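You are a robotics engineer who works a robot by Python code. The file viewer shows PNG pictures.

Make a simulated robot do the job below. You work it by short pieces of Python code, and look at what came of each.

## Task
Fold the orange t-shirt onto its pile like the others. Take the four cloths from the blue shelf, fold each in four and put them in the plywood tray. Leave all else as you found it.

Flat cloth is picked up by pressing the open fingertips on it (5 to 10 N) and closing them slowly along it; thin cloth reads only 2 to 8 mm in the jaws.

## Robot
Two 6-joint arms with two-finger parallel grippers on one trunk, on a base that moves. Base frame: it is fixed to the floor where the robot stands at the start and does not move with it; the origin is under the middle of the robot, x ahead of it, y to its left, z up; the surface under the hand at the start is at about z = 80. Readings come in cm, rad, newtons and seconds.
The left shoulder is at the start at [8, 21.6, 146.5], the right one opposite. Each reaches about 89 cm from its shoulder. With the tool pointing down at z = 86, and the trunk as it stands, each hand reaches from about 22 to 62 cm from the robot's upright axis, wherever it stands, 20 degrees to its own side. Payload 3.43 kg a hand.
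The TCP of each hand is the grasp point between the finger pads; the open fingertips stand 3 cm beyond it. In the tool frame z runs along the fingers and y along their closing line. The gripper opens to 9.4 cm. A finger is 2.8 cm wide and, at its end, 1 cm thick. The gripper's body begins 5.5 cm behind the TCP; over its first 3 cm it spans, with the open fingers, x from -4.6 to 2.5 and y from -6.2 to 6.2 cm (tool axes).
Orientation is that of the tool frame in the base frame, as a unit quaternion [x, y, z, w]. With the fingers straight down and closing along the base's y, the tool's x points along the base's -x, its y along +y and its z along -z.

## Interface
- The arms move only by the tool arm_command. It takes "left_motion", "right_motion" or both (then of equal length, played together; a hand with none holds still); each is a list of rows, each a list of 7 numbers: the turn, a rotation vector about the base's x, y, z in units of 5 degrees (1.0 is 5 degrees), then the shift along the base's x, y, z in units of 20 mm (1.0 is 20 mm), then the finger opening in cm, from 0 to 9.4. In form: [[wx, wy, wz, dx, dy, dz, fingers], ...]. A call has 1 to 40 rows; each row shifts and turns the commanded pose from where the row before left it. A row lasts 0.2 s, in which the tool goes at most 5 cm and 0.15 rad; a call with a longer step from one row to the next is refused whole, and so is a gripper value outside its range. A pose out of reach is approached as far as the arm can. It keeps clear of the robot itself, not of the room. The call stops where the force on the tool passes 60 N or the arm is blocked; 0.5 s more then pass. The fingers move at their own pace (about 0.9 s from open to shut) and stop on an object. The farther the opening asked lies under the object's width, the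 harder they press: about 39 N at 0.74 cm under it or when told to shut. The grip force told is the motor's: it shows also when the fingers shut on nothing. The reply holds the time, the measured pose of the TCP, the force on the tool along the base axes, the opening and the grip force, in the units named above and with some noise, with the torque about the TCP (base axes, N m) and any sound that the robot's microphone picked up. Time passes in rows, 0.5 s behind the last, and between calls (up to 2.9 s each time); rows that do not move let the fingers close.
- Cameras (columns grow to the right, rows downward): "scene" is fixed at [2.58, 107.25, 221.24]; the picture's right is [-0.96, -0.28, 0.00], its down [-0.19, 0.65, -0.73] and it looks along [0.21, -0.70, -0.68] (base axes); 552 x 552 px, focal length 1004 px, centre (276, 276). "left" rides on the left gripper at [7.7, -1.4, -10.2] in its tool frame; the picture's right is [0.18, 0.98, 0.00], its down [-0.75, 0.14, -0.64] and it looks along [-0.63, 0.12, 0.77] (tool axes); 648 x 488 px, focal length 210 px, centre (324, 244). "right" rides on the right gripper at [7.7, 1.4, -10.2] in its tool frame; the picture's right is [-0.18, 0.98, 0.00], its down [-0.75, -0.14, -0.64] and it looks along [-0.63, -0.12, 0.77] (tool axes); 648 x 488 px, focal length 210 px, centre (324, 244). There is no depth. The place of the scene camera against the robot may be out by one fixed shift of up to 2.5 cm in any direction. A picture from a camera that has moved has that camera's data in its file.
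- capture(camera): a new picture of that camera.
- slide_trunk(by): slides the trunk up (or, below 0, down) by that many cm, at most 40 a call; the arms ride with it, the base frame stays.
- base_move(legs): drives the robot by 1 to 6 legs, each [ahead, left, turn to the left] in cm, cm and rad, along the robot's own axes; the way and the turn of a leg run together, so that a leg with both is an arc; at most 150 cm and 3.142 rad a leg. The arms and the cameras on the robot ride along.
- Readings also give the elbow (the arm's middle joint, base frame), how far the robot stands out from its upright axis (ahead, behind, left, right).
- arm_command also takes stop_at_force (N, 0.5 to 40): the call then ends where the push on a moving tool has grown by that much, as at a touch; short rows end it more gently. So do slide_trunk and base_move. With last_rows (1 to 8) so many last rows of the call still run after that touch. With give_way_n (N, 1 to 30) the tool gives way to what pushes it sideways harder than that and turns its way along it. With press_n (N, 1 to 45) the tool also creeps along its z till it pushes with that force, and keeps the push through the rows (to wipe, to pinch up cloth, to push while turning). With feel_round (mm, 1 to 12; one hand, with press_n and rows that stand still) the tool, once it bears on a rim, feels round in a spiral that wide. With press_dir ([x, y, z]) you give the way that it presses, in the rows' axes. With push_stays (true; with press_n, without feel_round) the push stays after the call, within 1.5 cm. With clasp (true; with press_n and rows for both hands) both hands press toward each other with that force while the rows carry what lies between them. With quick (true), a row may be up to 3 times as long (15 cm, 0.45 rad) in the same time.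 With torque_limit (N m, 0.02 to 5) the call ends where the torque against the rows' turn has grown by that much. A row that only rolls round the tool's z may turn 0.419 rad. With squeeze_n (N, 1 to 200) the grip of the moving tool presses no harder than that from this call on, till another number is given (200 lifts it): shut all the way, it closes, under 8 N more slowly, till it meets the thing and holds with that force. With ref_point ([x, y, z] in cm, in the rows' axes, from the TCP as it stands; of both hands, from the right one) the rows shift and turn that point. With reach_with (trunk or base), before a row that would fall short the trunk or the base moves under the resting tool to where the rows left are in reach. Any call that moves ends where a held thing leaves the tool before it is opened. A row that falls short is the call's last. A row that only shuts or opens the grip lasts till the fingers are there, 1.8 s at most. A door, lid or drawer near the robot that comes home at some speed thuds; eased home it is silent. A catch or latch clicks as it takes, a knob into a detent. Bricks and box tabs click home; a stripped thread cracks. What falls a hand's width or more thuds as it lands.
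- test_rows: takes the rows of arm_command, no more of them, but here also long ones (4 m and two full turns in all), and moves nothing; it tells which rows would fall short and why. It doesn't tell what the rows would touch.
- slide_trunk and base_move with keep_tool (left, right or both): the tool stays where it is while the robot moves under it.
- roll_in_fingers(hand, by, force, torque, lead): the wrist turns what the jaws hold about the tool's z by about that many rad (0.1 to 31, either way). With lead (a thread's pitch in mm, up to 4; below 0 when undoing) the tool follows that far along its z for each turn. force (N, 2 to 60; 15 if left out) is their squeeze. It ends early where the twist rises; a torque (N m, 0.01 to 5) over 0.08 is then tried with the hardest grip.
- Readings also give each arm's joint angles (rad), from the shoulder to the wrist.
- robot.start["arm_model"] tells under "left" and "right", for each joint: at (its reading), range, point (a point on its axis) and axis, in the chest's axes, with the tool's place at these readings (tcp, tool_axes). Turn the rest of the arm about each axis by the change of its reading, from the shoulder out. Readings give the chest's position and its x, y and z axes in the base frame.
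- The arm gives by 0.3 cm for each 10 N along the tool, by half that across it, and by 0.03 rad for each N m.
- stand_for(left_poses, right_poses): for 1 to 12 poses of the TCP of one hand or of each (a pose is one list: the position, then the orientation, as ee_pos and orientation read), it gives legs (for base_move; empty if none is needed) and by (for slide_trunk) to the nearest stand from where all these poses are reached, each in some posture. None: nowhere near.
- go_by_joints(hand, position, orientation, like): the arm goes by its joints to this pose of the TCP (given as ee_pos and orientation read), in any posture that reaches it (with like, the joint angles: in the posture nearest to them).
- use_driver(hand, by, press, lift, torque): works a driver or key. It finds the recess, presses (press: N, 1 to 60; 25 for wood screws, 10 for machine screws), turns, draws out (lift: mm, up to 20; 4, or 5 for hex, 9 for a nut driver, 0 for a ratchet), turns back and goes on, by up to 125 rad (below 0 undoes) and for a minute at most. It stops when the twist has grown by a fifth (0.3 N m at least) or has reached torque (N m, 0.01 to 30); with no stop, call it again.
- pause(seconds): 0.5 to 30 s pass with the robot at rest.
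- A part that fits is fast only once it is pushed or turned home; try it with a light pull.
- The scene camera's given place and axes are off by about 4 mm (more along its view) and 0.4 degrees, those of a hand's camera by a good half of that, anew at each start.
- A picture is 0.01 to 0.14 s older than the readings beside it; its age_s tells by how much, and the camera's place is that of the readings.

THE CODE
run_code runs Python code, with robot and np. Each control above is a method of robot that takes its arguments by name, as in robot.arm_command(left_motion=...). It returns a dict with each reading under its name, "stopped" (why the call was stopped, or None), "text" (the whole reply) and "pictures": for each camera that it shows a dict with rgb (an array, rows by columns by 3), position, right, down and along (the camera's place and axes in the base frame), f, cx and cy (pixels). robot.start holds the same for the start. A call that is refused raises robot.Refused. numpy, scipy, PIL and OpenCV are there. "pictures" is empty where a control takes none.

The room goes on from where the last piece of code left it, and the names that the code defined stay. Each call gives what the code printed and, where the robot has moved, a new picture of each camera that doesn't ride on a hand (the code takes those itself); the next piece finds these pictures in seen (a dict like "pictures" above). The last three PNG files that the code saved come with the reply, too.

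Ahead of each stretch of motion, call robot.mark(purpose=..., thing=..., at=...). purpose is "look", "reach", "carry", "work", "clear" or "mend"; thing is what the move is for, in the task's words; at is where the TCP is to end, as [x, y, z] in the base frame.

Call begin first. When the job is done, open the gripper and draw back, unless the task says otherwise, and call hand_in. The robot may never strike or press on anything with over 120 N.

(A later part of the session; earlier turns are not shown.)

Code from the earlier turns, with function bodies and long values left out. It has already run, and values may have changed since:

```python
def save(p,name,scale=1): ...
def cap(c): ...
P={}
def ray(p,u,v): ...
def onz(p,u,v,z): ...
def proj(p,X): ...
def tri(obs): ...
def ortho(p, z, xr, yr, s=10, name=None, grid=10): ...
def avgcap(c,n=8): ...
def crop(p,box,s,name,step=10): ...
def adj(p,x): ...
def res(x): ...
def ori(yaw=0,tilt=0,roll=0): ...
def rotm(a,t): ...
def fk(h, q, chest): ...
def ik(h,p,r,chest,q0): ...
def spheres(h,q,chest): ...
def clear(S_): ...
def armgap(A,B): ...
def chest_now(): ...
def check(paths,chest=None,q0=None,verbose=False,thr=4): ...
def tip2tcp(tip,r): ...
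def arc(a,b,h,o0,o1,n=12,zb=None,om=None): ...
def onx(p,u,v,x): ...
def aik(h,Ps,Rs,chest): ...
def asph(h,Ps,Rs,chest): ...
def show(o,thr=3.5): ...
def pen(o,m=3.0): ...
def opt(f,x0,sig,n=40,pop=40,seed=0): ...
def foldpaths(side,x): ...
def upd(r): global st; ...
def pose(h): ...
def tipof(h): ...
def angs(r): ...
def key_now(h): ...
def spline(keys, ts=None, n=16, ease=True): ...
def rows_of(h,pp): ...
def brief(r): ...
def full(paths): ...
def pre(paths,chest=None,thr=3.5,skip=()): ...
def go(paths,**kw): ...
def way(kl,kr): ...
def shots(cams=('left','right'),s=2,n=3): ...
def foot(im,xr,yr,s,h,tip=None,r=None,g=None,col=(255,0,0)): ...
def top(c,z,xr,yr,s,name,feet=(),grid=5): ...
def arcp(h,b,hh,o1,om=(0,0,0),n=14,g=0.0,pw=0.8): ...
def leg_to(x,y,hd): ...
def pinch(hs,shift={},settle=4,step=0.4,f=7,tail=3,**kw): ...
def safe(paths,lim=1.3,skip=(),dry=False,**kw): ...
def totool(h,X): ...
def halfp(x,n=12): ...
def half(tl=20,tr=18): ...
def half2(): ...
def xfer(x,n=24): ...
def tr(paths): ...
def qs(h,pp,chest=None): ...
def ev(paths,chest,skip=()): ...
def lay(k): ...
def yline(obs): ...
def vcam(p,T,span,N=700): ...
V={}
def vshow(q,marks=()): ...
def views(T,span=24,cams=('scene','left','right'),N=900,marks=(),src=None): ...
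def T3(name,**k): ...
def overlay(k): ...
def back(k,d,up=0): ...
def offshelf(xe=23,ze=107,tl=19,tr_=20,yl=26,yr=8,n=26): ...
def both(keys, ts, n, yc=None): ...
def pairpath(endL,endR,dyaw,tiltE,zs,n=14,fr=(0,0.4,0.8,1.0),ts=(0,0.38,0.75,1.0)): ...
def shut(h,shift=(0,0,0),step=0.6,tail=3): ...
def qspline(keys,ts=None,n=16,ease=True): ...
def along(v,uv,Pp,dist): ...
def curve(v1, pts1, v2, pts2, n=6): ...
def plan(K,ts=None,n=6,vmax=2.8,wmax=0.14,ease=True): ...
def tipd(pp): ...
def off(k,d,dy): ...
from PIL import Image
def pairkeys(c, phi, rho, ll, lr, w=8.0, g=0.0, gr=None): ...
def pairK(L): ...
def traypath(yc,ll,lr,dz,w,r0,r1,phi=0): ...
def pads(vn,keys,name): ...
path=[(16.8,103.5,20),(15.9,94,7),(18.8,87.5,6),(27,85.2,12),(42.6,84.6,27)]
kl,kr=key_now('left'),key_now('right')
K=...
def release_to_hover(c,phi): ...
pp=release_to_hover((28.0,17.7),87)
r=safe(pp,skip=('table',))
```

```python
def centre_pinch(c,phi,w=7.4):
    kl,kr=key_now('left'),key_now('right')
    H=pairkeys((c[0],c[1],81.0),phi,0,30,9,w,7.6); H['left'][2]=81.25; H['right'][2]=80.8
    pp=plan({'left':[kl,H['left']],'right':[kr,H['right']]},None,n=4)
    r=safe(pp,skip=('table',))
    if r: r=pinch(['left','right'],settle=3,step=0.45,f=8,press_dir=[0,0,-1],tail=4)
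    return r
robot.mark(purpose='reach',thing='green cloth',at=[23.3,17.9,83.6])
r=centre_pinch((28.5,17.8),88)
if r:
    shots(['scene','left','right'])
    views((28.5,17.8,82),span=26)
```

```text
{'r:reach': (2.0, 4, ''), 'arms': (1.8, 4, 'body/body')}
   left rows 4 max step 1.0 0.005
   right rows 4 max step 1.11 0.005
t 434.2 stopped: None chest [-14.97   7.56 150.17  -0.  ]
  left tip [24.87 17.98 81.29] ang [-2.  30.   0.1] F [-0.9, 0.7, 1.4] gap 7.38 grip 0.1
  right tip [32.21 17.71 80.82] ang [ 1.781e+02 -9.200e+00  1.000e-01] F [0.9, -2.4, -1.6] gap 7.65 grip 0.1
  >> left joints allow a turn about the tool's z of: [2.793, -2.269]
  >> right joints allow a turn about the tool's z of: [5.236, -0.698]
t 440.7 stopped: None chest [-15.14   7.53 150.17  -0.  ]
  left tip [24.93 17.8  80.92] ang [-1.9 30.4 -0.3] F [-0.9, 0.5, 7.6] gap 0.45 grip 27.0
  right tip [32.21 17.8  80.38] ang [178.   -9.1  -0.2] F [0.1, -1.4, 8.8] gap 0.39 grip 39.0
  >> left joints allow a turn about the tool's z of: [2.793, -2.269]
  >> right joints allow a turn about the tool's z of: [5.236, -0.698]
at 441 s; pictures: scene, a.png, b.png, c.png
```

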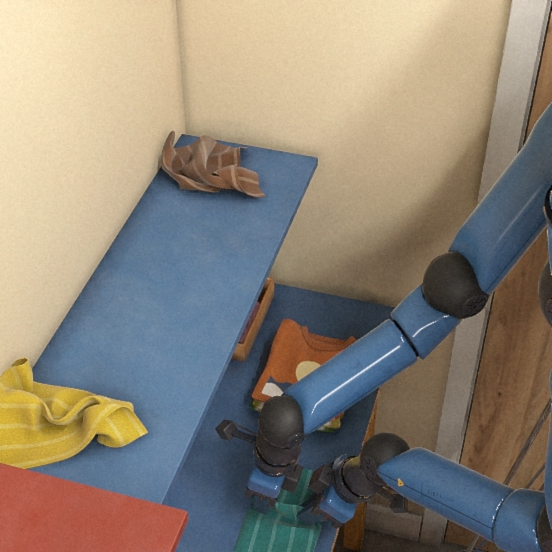

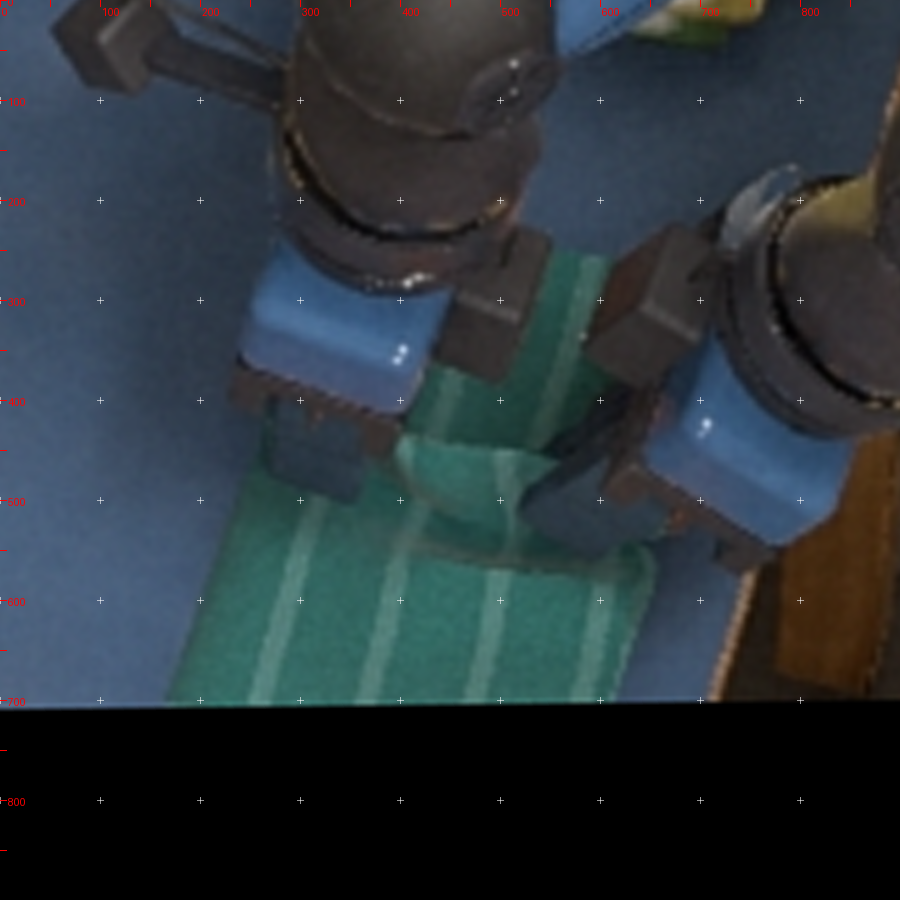

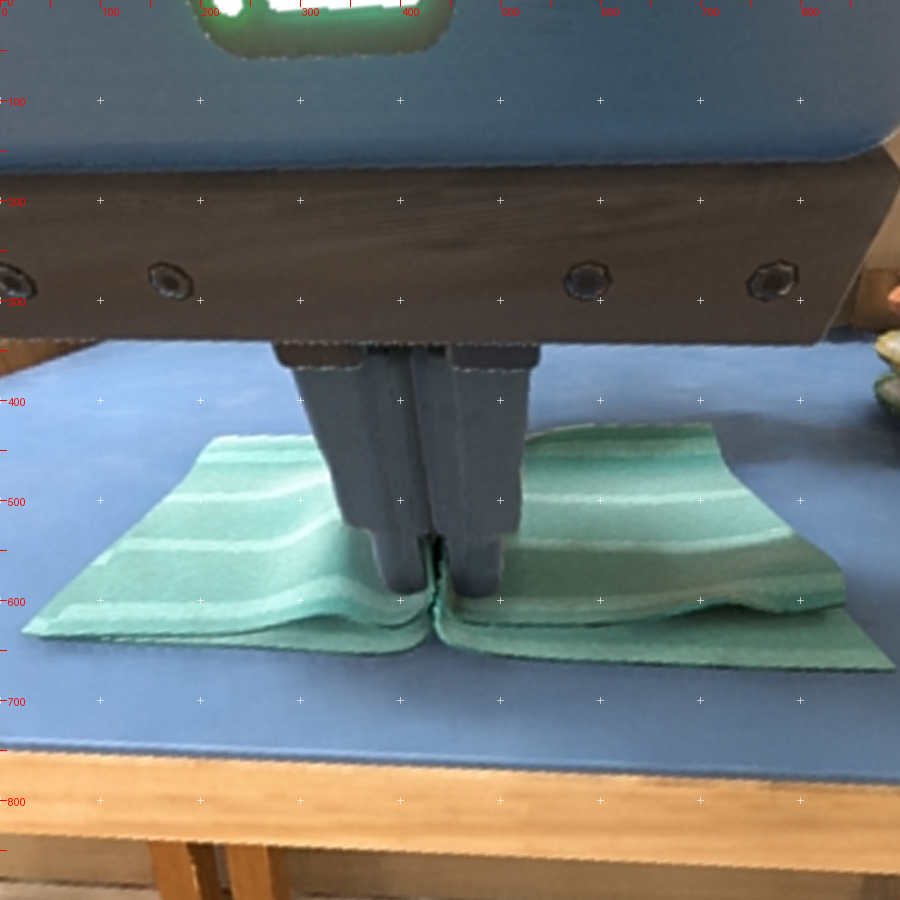

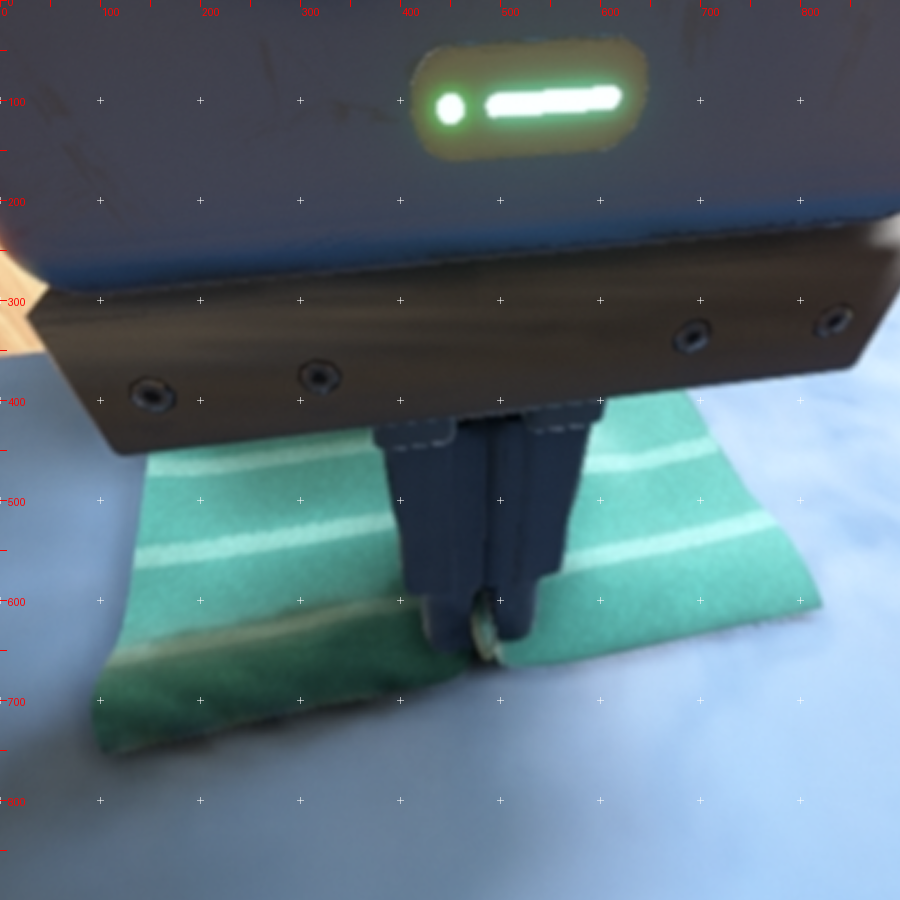

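```python
def centre_lift(w=7.35):
    kl,kr=key_now('left'),key_now('right'); c=(np.array(kl[:3])+np.array(kr[:3]))/2; ph=kl[3]+90
    L=[((c[0]-0.1,c[1],86.3),ph,0,30,9,w),((27.8,c[1]-1,91),78,5,30,9,w),((28.5,c[1]-4.5,93.5),42,20,30,9,w),((34,9,96.5),3,44,30,9,w)]
    K=pairK(L); K['left']=[kl]+K['left']; K['right']=[kr]+K['right']
    return plan(K,[0,1,2,3.5,5.2],n=18,vmax=2.4,wmax=0.14)
pp=centre_lift()
robot.mark(purpose='work',thing='green cloth',at=[float(v) for v in pp['left'][-1][0]])
r=safe(pp,skip=('table',))
if r:
    shots(['scene','left','right'])
    views((35,9,92),span=26)
```

```text
{'r:reach': (1.6, 0, ''), 'r:shelf': (2.9, 12, 'cam'), 'arms': (1.8, 0, 'body/body')}
   left rows 26 max step 1.26 0.134
   right rows 26 max step 1.34 0.134
t 446.3 stopped: None chest [-14.96   7.57 150.17  -0.  ]
  left tip [33.83 12.76 96.15] ang [-108.5   20.8   48.4] F [-3.6, -1.2, 0.0] gap 0.42 grip 26.8
  right tip [34.23  5.31 96.11] ang [ 86.9  -6.4 -44.3] F [2.0, 1.9, -2.9] gap 0.39 grip 39.0
  >> left joints allow a turn about the tool's z of: [1.222, -2.443]
  >> right joints allow a turn about the tool's z of: [3.665, -2.269]
at 447 s; pictures: scene, a.png, b.png, c.png
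```

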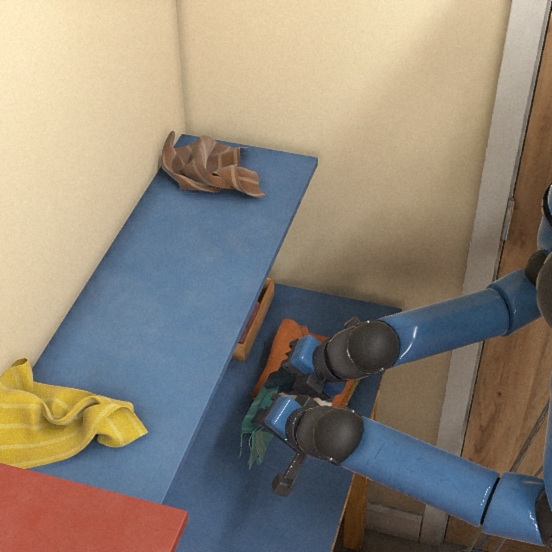

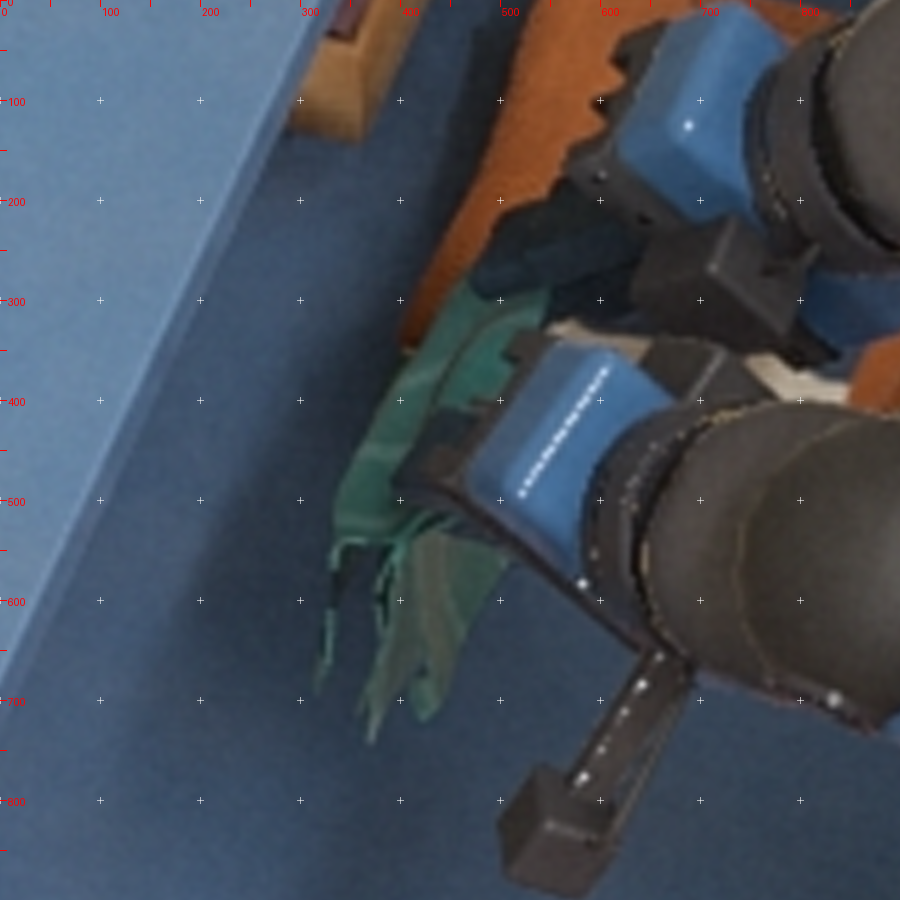

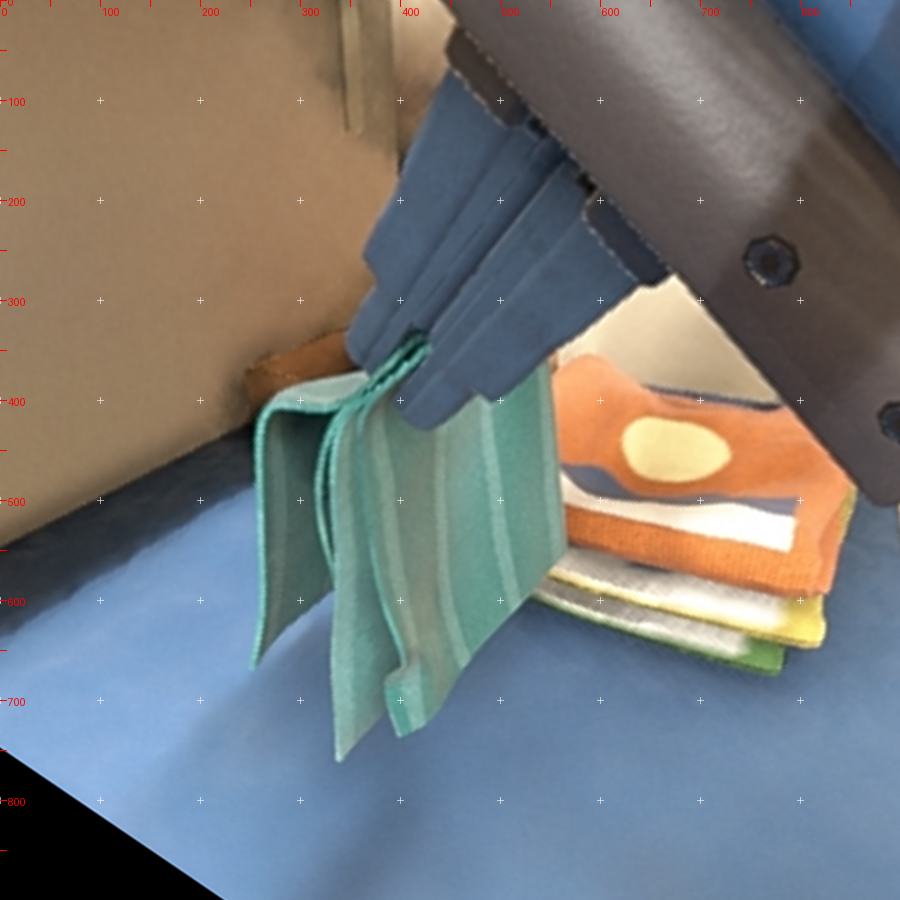

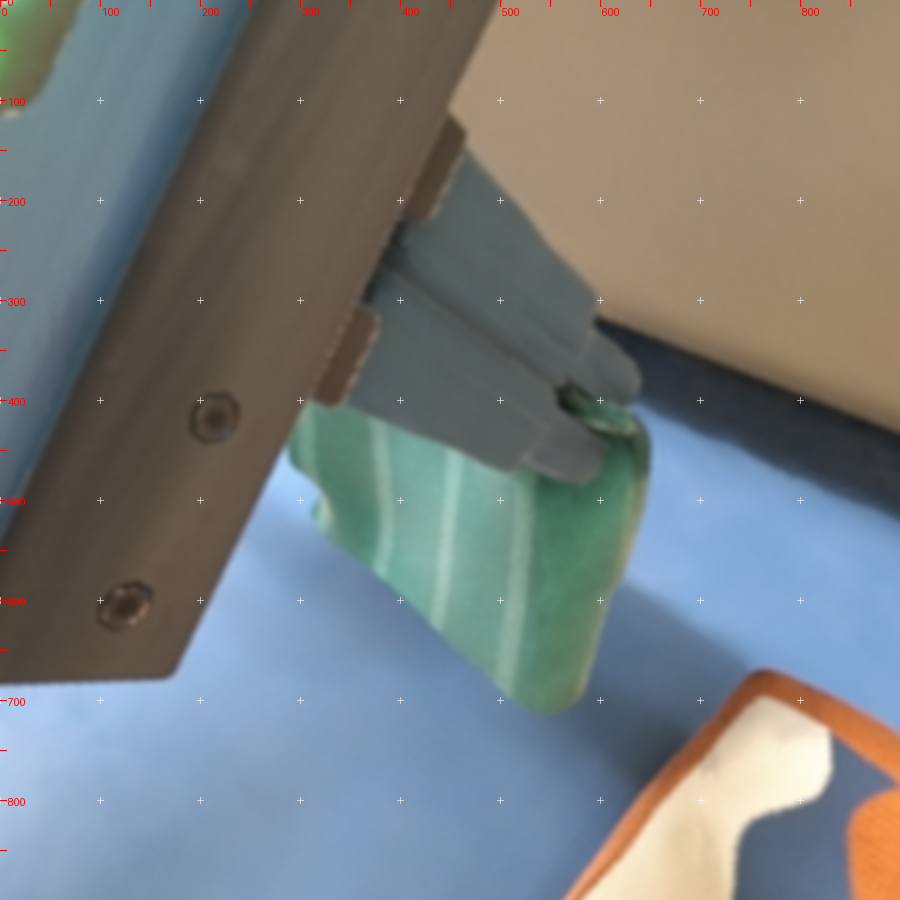

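```python
def tray_in(zh=94.3,w=7.4,yc=-20.7,rho=68,ze=96.6):
    kl,kr=key_now('left'),key_now('right')
    L=[((42,3,ze+0.2),0,rho-10,30,9,w),((50,-10,ze),0,rho,30,9,w),((55.5,yc+1,ze-0.8),0,rho,30,9,w),((57.3,yc,zh),0,rho-2,30,9,w)]
    K=pairK(L); K['left']=[kl]+K['left']; K['right']=[kr]+K['right']
    return plan(K,[0,1.1,2.6,3.9,4.5],n=16,vmax=3.2,wmax=0.135)
pp=tray_in(); show(ev(pp,(-15,7.56,130,0),('table',)))
robot.mark(purpose='carry',thing='green cloth',at=[float(v) for v in pp['left'][-1][0]])
r=upd(robot.slide_trunk(by=-20,keep_tool='both')); brief(r)
pp=tray_in()
r=safe(pp,skip=('table',))
if r:
    shots(['scene','left','right'])
    views((55,-21,87),span=30)
    top('right',81.2,(42,66),(-35,-8),30,'a.png',grid=2)
```

```text
{'r:shelf': (3.4, 18, 'ball'), 'r:side': (2.2, 20, 'cam'), 'arms': (1.9, 8, 'body/body')}
t 450.5 stopped: None chest [-14.97   7.56 130.21  -0.  ]
  left tip [33.77 12.74 96.23] ang [-108.6   21.    48.4] F [-1.5, -3.4, 1.4] gap 0.42 grip 27.2
  right tip [34.17  5.25 96.25] ang [ 87.   -6.4 -44.4] F [1.0, 2.2, -1.5] gap 0.39 grip 38.4
{'r:shelf': (3.4, 18, 'ball'), 'r:side': (2.2, 20, 'cam'), 'arms': (1.9, 8, 'body/body')}
   left rows 20 max step 3.11 0.047
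   right rows 20 max step 3.12 0.048
t 454.9 stopped: None chest [-14.95   7.53 130.22  -0.  ]
  left tip [ 57.33 -17.04  94.14] ang [-117.6   11.7   69. ] F [-2.1, -1.9, 3.3] gap 0.42 grip 27.3
  right tip [ 57.33 -24.47  94.07] ang [ 81.3  -3.3 -66. ] F [1.3, -1.3, -2.0] gap 0.39 grip 38.8
  >> left joints allow a turn about the tool's z of: [1.745, -2.443]
  >> right joints allow a turn about the tool's z of: [4.538, -1.396]
at 456 s; pictures: scene, b.png, c.png, a.png
```

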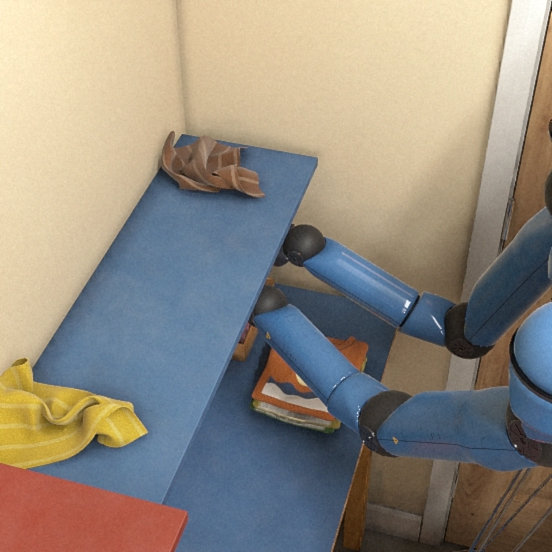

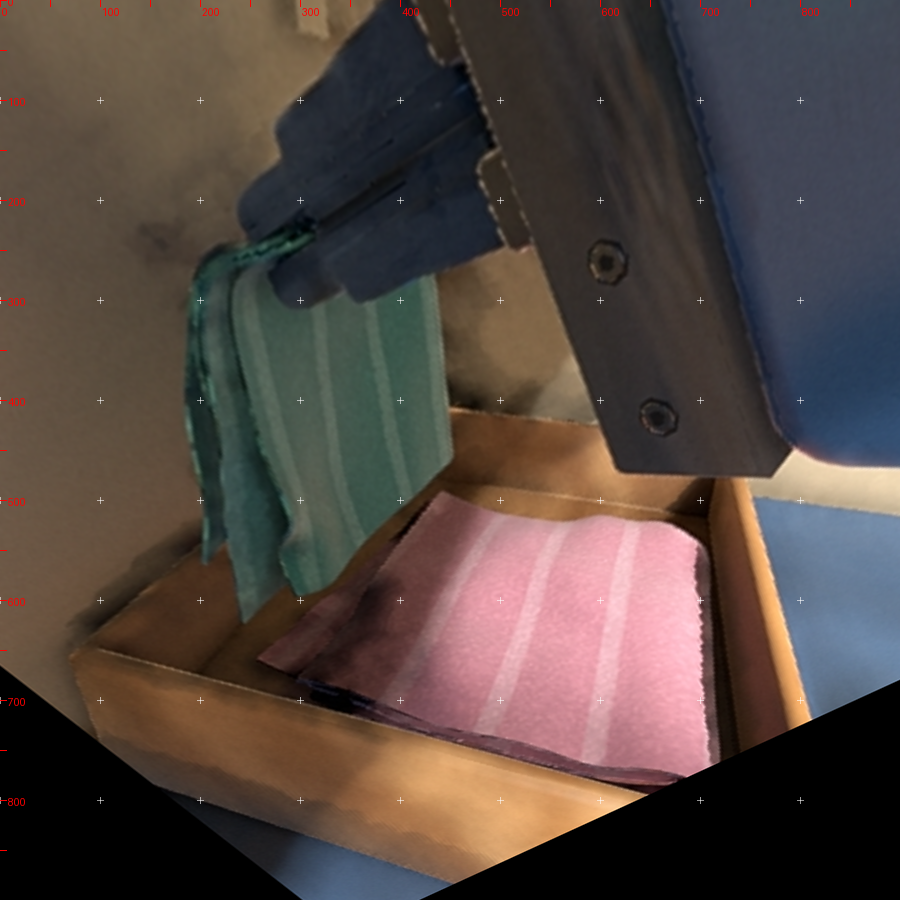

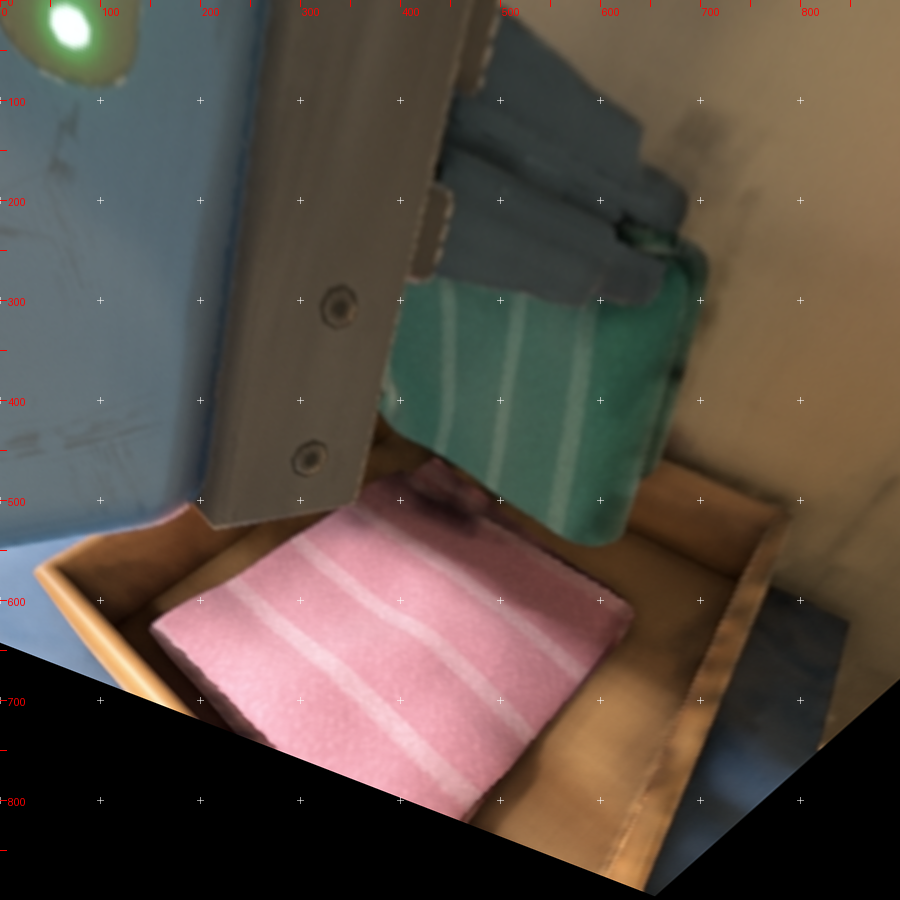

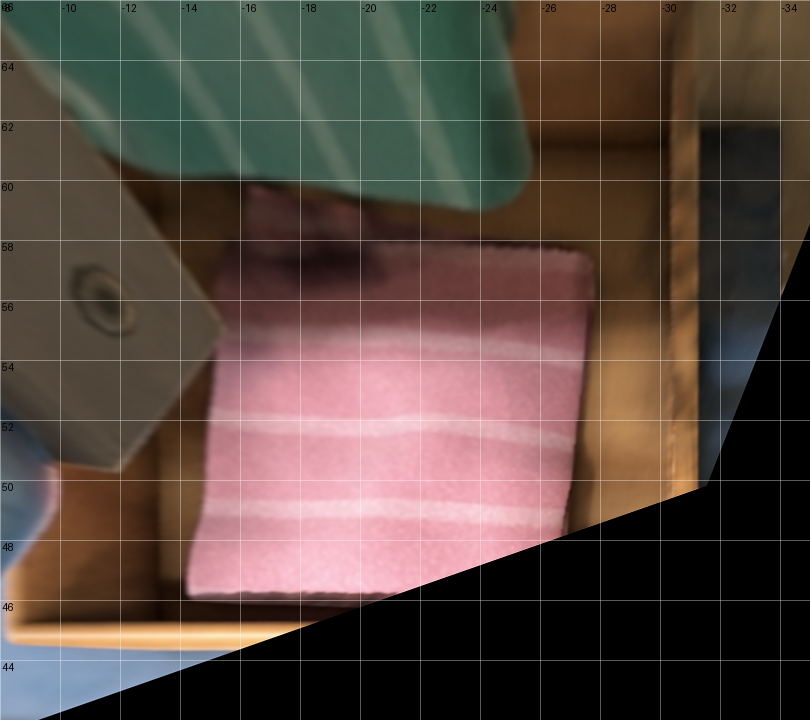

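```python
T3('green near right',l=(452,460),r=(605,545))
T3('green near left',l=(300,595),r=(378,412))
T3('pink far right',l=(444,492),r=(633,612))
T3('pink near left',l=(712,765),r=(152,627))
for u,v in ((245,622),(205,562)): print(tri([(V['l'],u,v),(dict(position=np.array([60,-14.8,120.]),along=np.array([0,0,-1.]),right=np.array([0,-1.,0]),down=np.array([-1.,0,0]),f=1e3,cx=0,cy=0),0,0)])[0].round(1))
```

```text
green near right [ 56.69 -26.18  84.05] [[-4.3, -4.7], [-4.6, 6.8]]
green near left [ 57.47 -15.17  84.82] [[3.2, 3.3], [1.6, -2.4]]
pink far right [ 57.33 -27.69  81.24] [[0.2, 0.2], [0.2, -0.3]]
pink near left [ 46.2  -15.26  82.13] [[8.4, 3.2], [6.0, -3.0]]
[ 59.8 -15.   83.4]
[ 60.1 -14.7  85.8]
at 456 s; pictures: none, as the robot has not moved
```

```python
def tray_lay(dz,w=7.4,yc=-20.8,xe=50.0,r1=33,r0=64,x0=59.0):
    kl,kr=key_now('left'),key_now('right'); d=(x0-xe)/9.2
    L=[((x0,yc,90.6+dz),0,r0,30,9,w),((x0-2.6*d,yc,89.7+dz),0,r0-(r0-r1)*0.12,30,9,w),((x0-5.6*d,yc,87.9+dz),0,r0-(r0-r1)*0.35,30,9,w),((x0-7.9*d,yc,85.4+dz),0,r0-(r0-r1)*0.68,30,9,w),((xe,yc,83.3+dz),0,r1,30,9,w)]
    K=pairK(L); K['left']=[kl]+K['left']; K['right']=[kr]+K['right']
    return plan(K,[0,1.1,2,3,4,5],n=17,vmax=2.0,wmax=0.135)
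pp=tray_lay(0.55)
robot.mark(purpose='carry',thing='green cloth',at=[float(v) for v in pp['left'][-1][0]])
r=safe(pp,skip=('table',))
if r:
    shots(['scene','left','right'])
    views((53.5,-21,82),span=24)
    top('right',82,(42,66),(-35,-8),30,'a.png',grid=2)
```

```text
{'l:reach': (2.3, 5, ''), 'l:tray': (3.5, 17, 'body'), 'l:pile': (1.8, 17, 'body'), 'r:side': (2.0, 6, 'cam'), 'r:pile': (2.9, 17, 'body'), 'arms': (1.9, 0, 'body/body')}
   left rows 17 max step 1.33 0.066
   right rows 17 max step 1.32 0.066
t 459.8 stopped: None chest [-14.95   7.54 130.22  -0.  ]
  left tip [ 49.95 -17.05  83.85] ang [-107.7   24.8   36.8] F [-1.2, -1.2, 3.1] gap 0.42 grip 27.4
  right tip [ 50.07 -24.48  83.91] ang [ 85.5  -7.6 -33.6] F [0.7, 2.3, -2.2] gap 0.39 grip 38.9
  >> left joints allow a turn about the tool's z of: [1.745, -2.443]
  >> right joints allow a turn about the tool's z of: [4.538, -1.222]
at 460 s; pictures: scene, b.png, c.png, a.png
```

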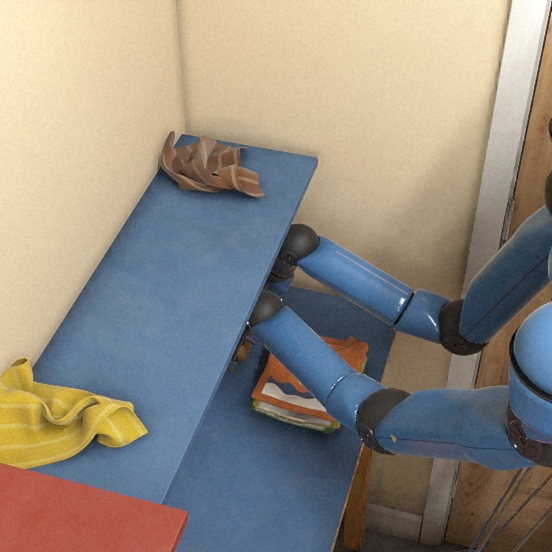

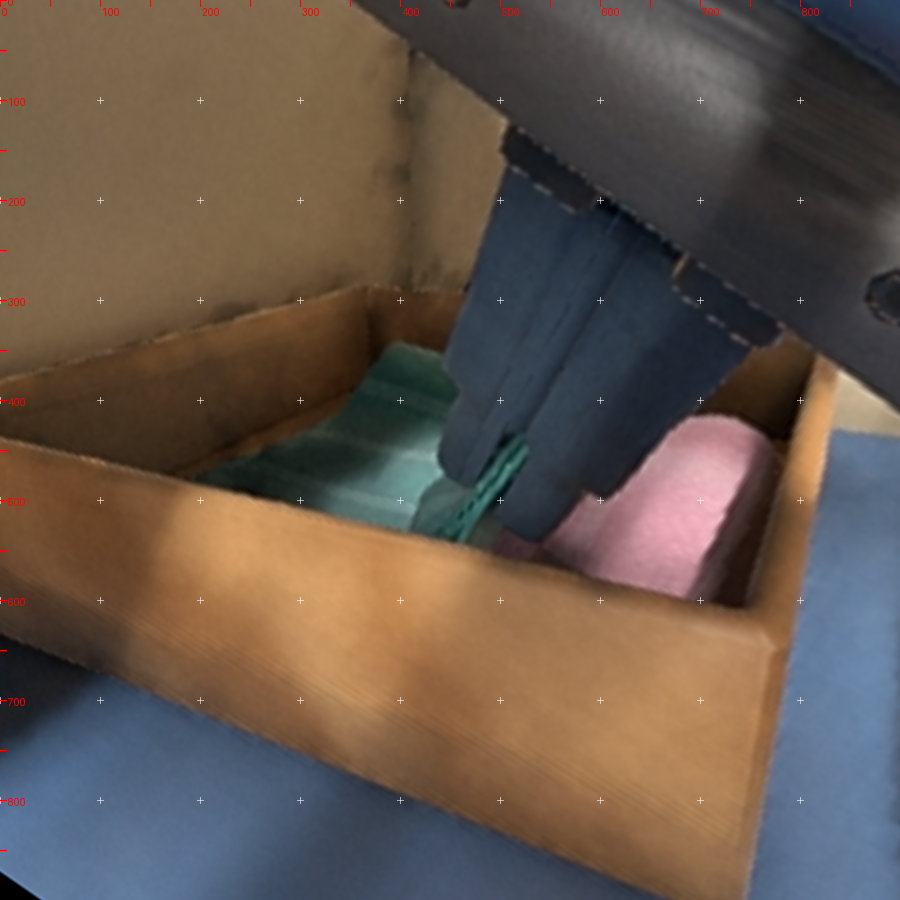

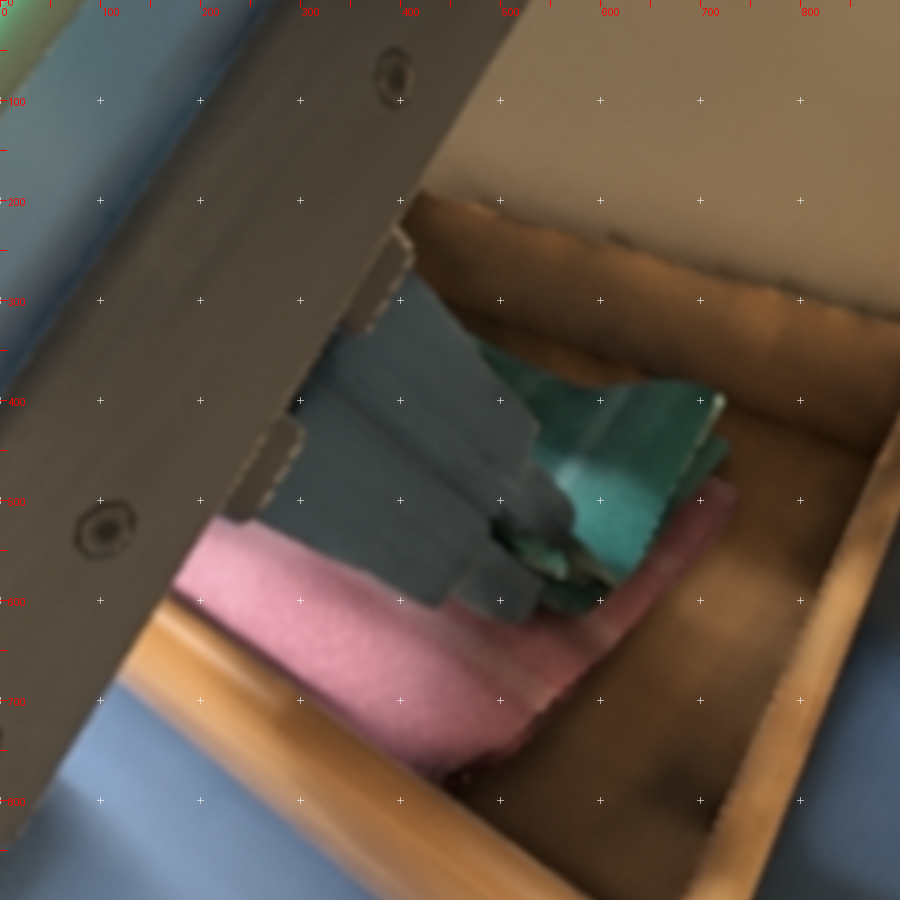

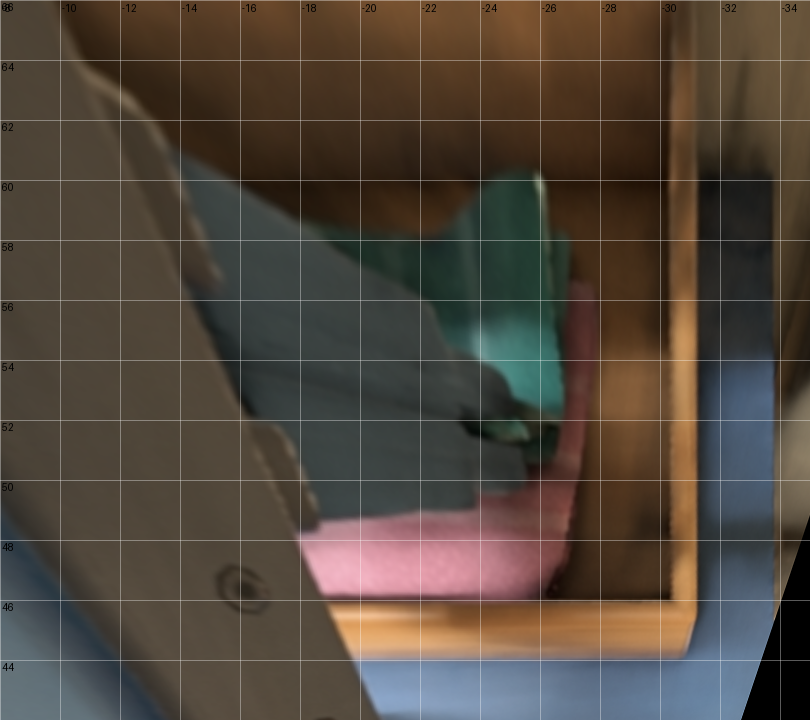

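```python
def tray_out(w=7.4):
    kl,kr=key_now('left'),key_now('right'); c=(np.array(kl[:3])+np.array(kr[:3]))/2; r1=-kr[5]
    L=[((c[0]-0.1,c[1],c[2]+0.3),0,r1+1,30,9,w,1.7),((c[0]-1.9,c[1]+0.4,c[2]+3),0,r1+9,30,9,w+0.5,1.9),((45,c[1]+2,c[2]+6.2),0,max(50,r1+14),30,9,10,2.2),((41.5,c[1]+3,94),0,max(54,r1+14),28,9,12,2.5)]
    K=pairK(L); K['left']=[kl]+K['left']; K['right']=[kr]+K['right']
    return plan(K,[0,1.0,2,3,4],n=14,vmax=2.4,wmax=0.135)
pp=tray_out()
robot.mark(purpose='clear',thing='green cloth',at=[float(v) for v in pp['left'][-1][0]])
r=safe(pp,skip=('table',))
if r:
    shots(['scene','left','right'],n=5)
    views((53.5,-21,82),span=24)
    views((53,-24,115),span=24,cams=('scene',))
```

```text
{'l:tray': (3.5, 0, 'body'), 'l:pile': (1.6, 5, 'body'), 'r:side': (2.0, 0, 'cam'), 'r:pile': (2.9, 4, 'body'), 'arms': (2.0, 4, 'body/body')}
   left rows 14 max step 2.01 0.059
   right rows 14 max step 1.69 0.06
t 463.2 stopped: None chest [-14.97   7.54 130.22  -0.  ]
  left tip [ 41.45 -11.68  93.98] ang [-113.    16.2   57.3] F [-0.9, -0.5, 2.0] gap 2.52 grip 0.0
  right tip [ 41.42 -23.79  93.95] ang [ 82.6  -5.2 -53.8] F [0.8, -0.8, -2.6] gap 2.4 grip 0.1
  >> left joints allow a turn about the tool's z of: [1.92, -4.014]
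  >> right joints allow a turn about the tool's z of: [4.538, -1.222]
at 463 s; pictures: scene, b.png, c.png, a.png
```

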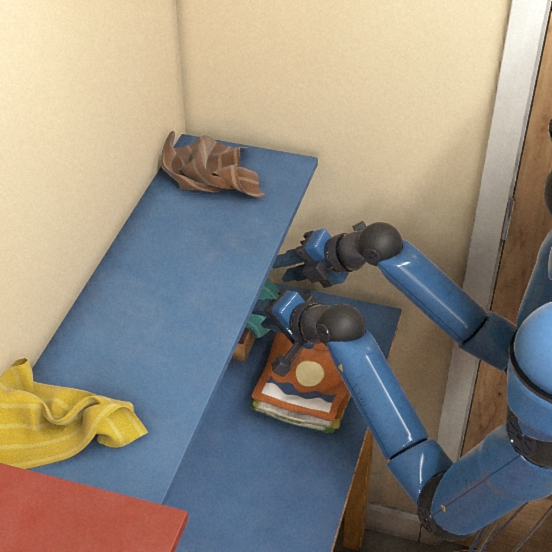

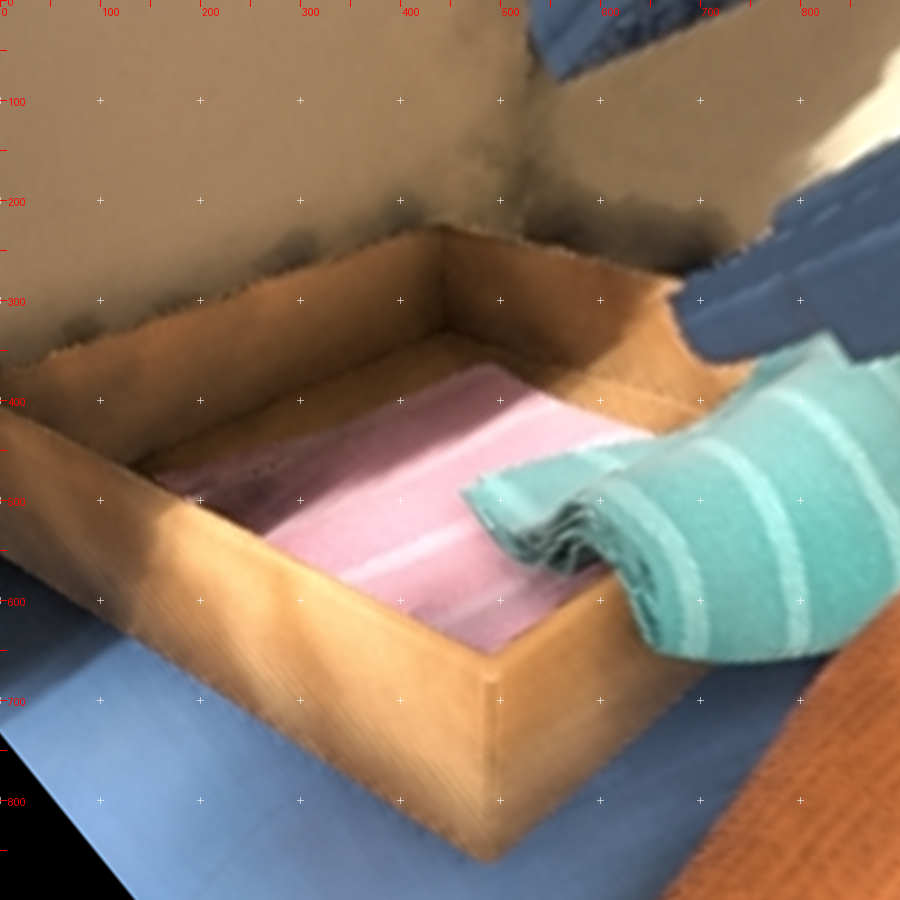

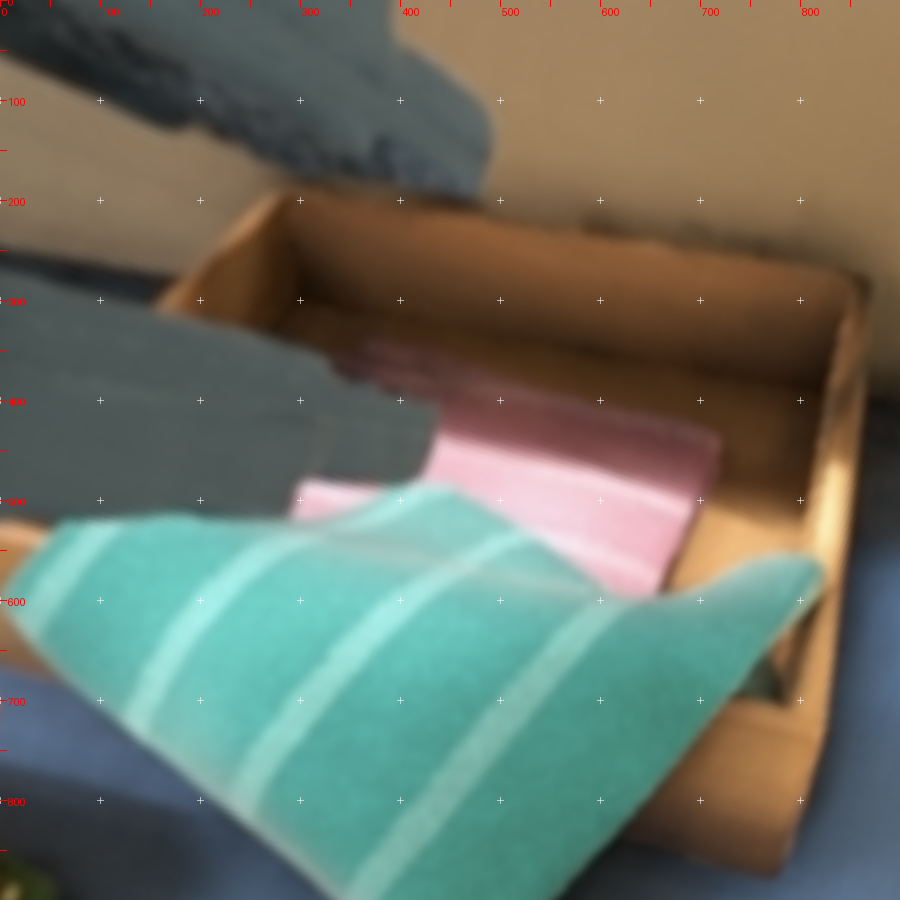

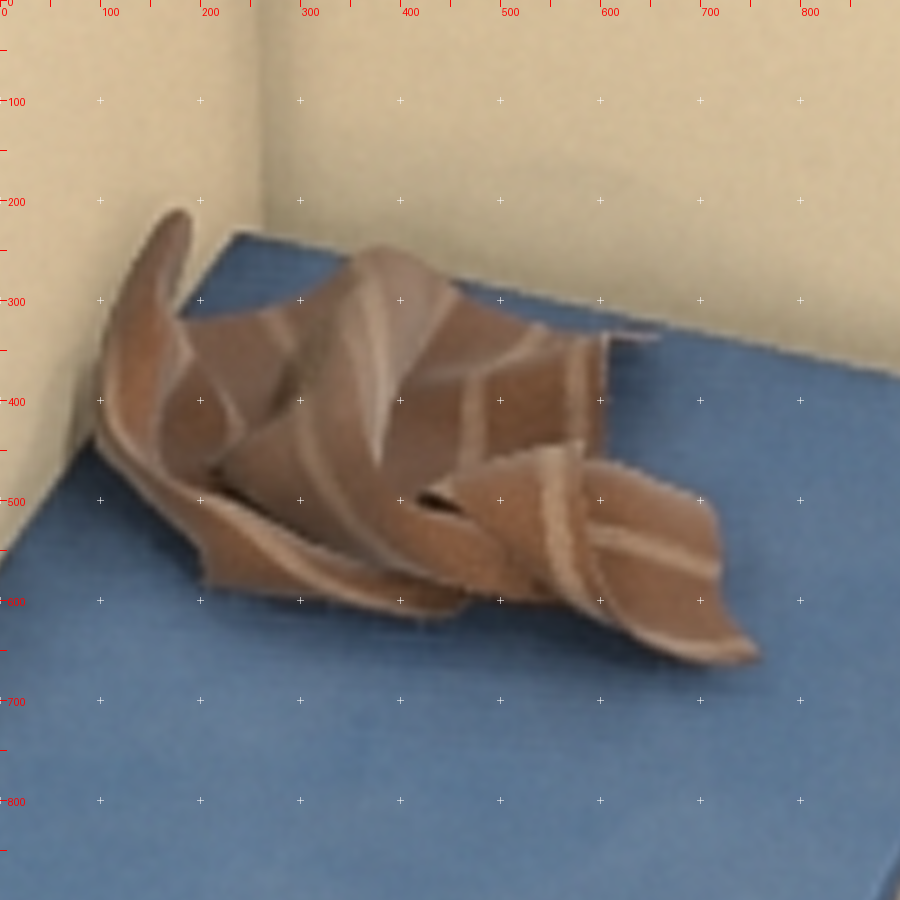

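```python
views((44,-22,84),span=26)
```

```text
at 463 s; pictures: a.png, b.png, c.png
```

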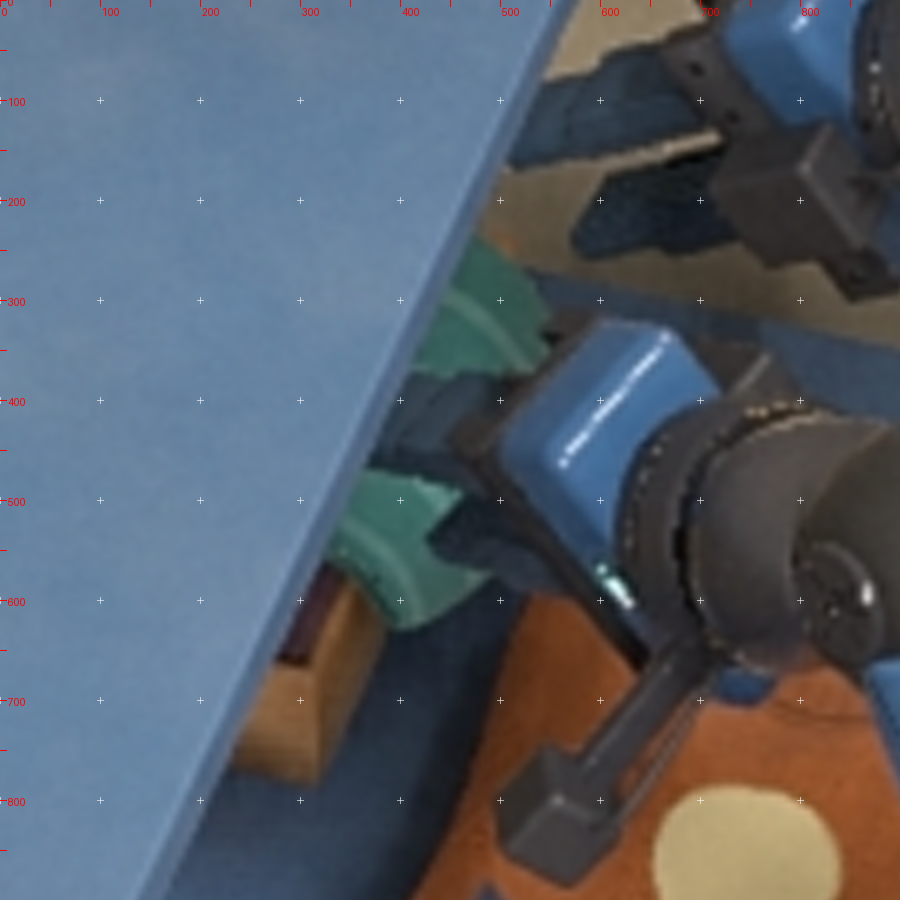

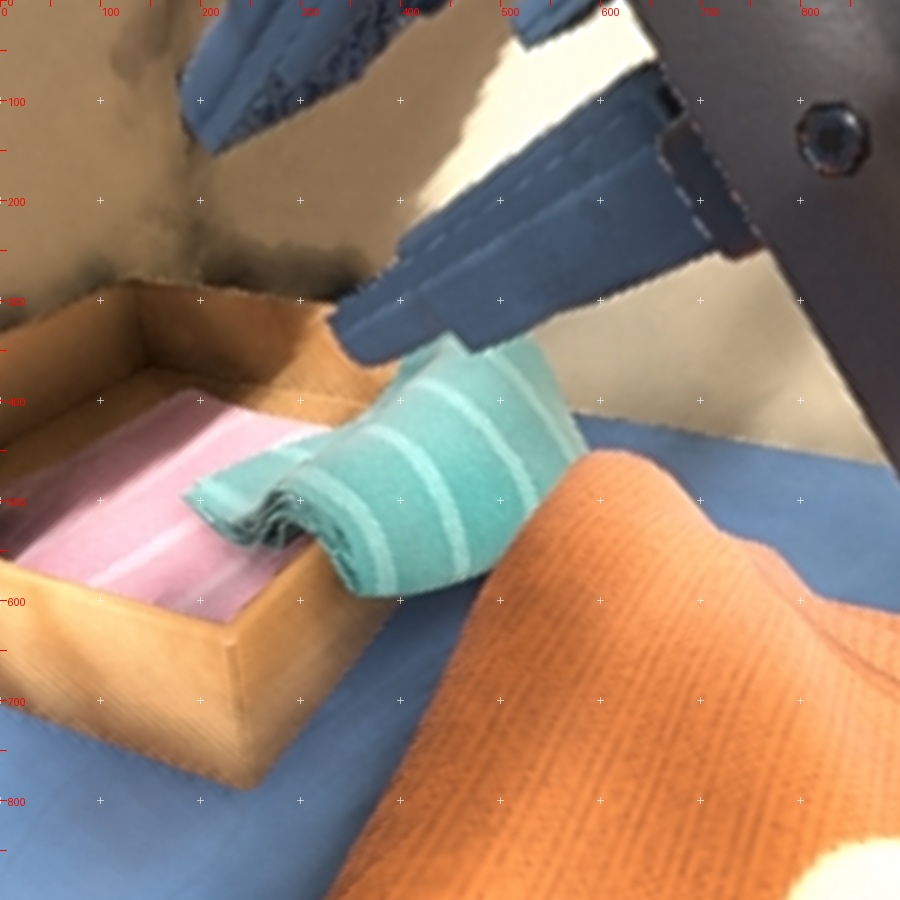

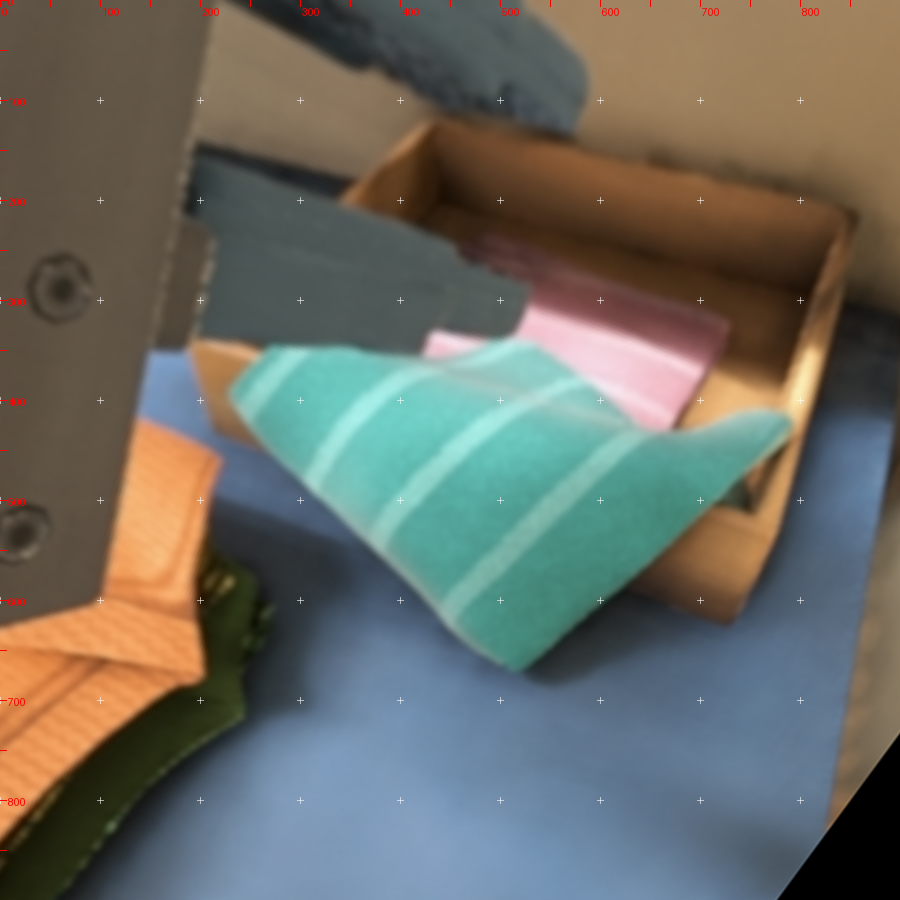

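```python
Image.fromarray(P['left']['rgb']).resize((1296,976),Image.LANCZOS).save('b2.png')
Image.fromarray(P['right']['rgb']).resize((1296,976),Image.LANCZOS).save('c2.png')
top('right',84.3,(32,60),(-35,-8),30,'a2.png',grid=2)
```

```text
at 463 s; pictures: b2.png, c2.png, a2.png
```

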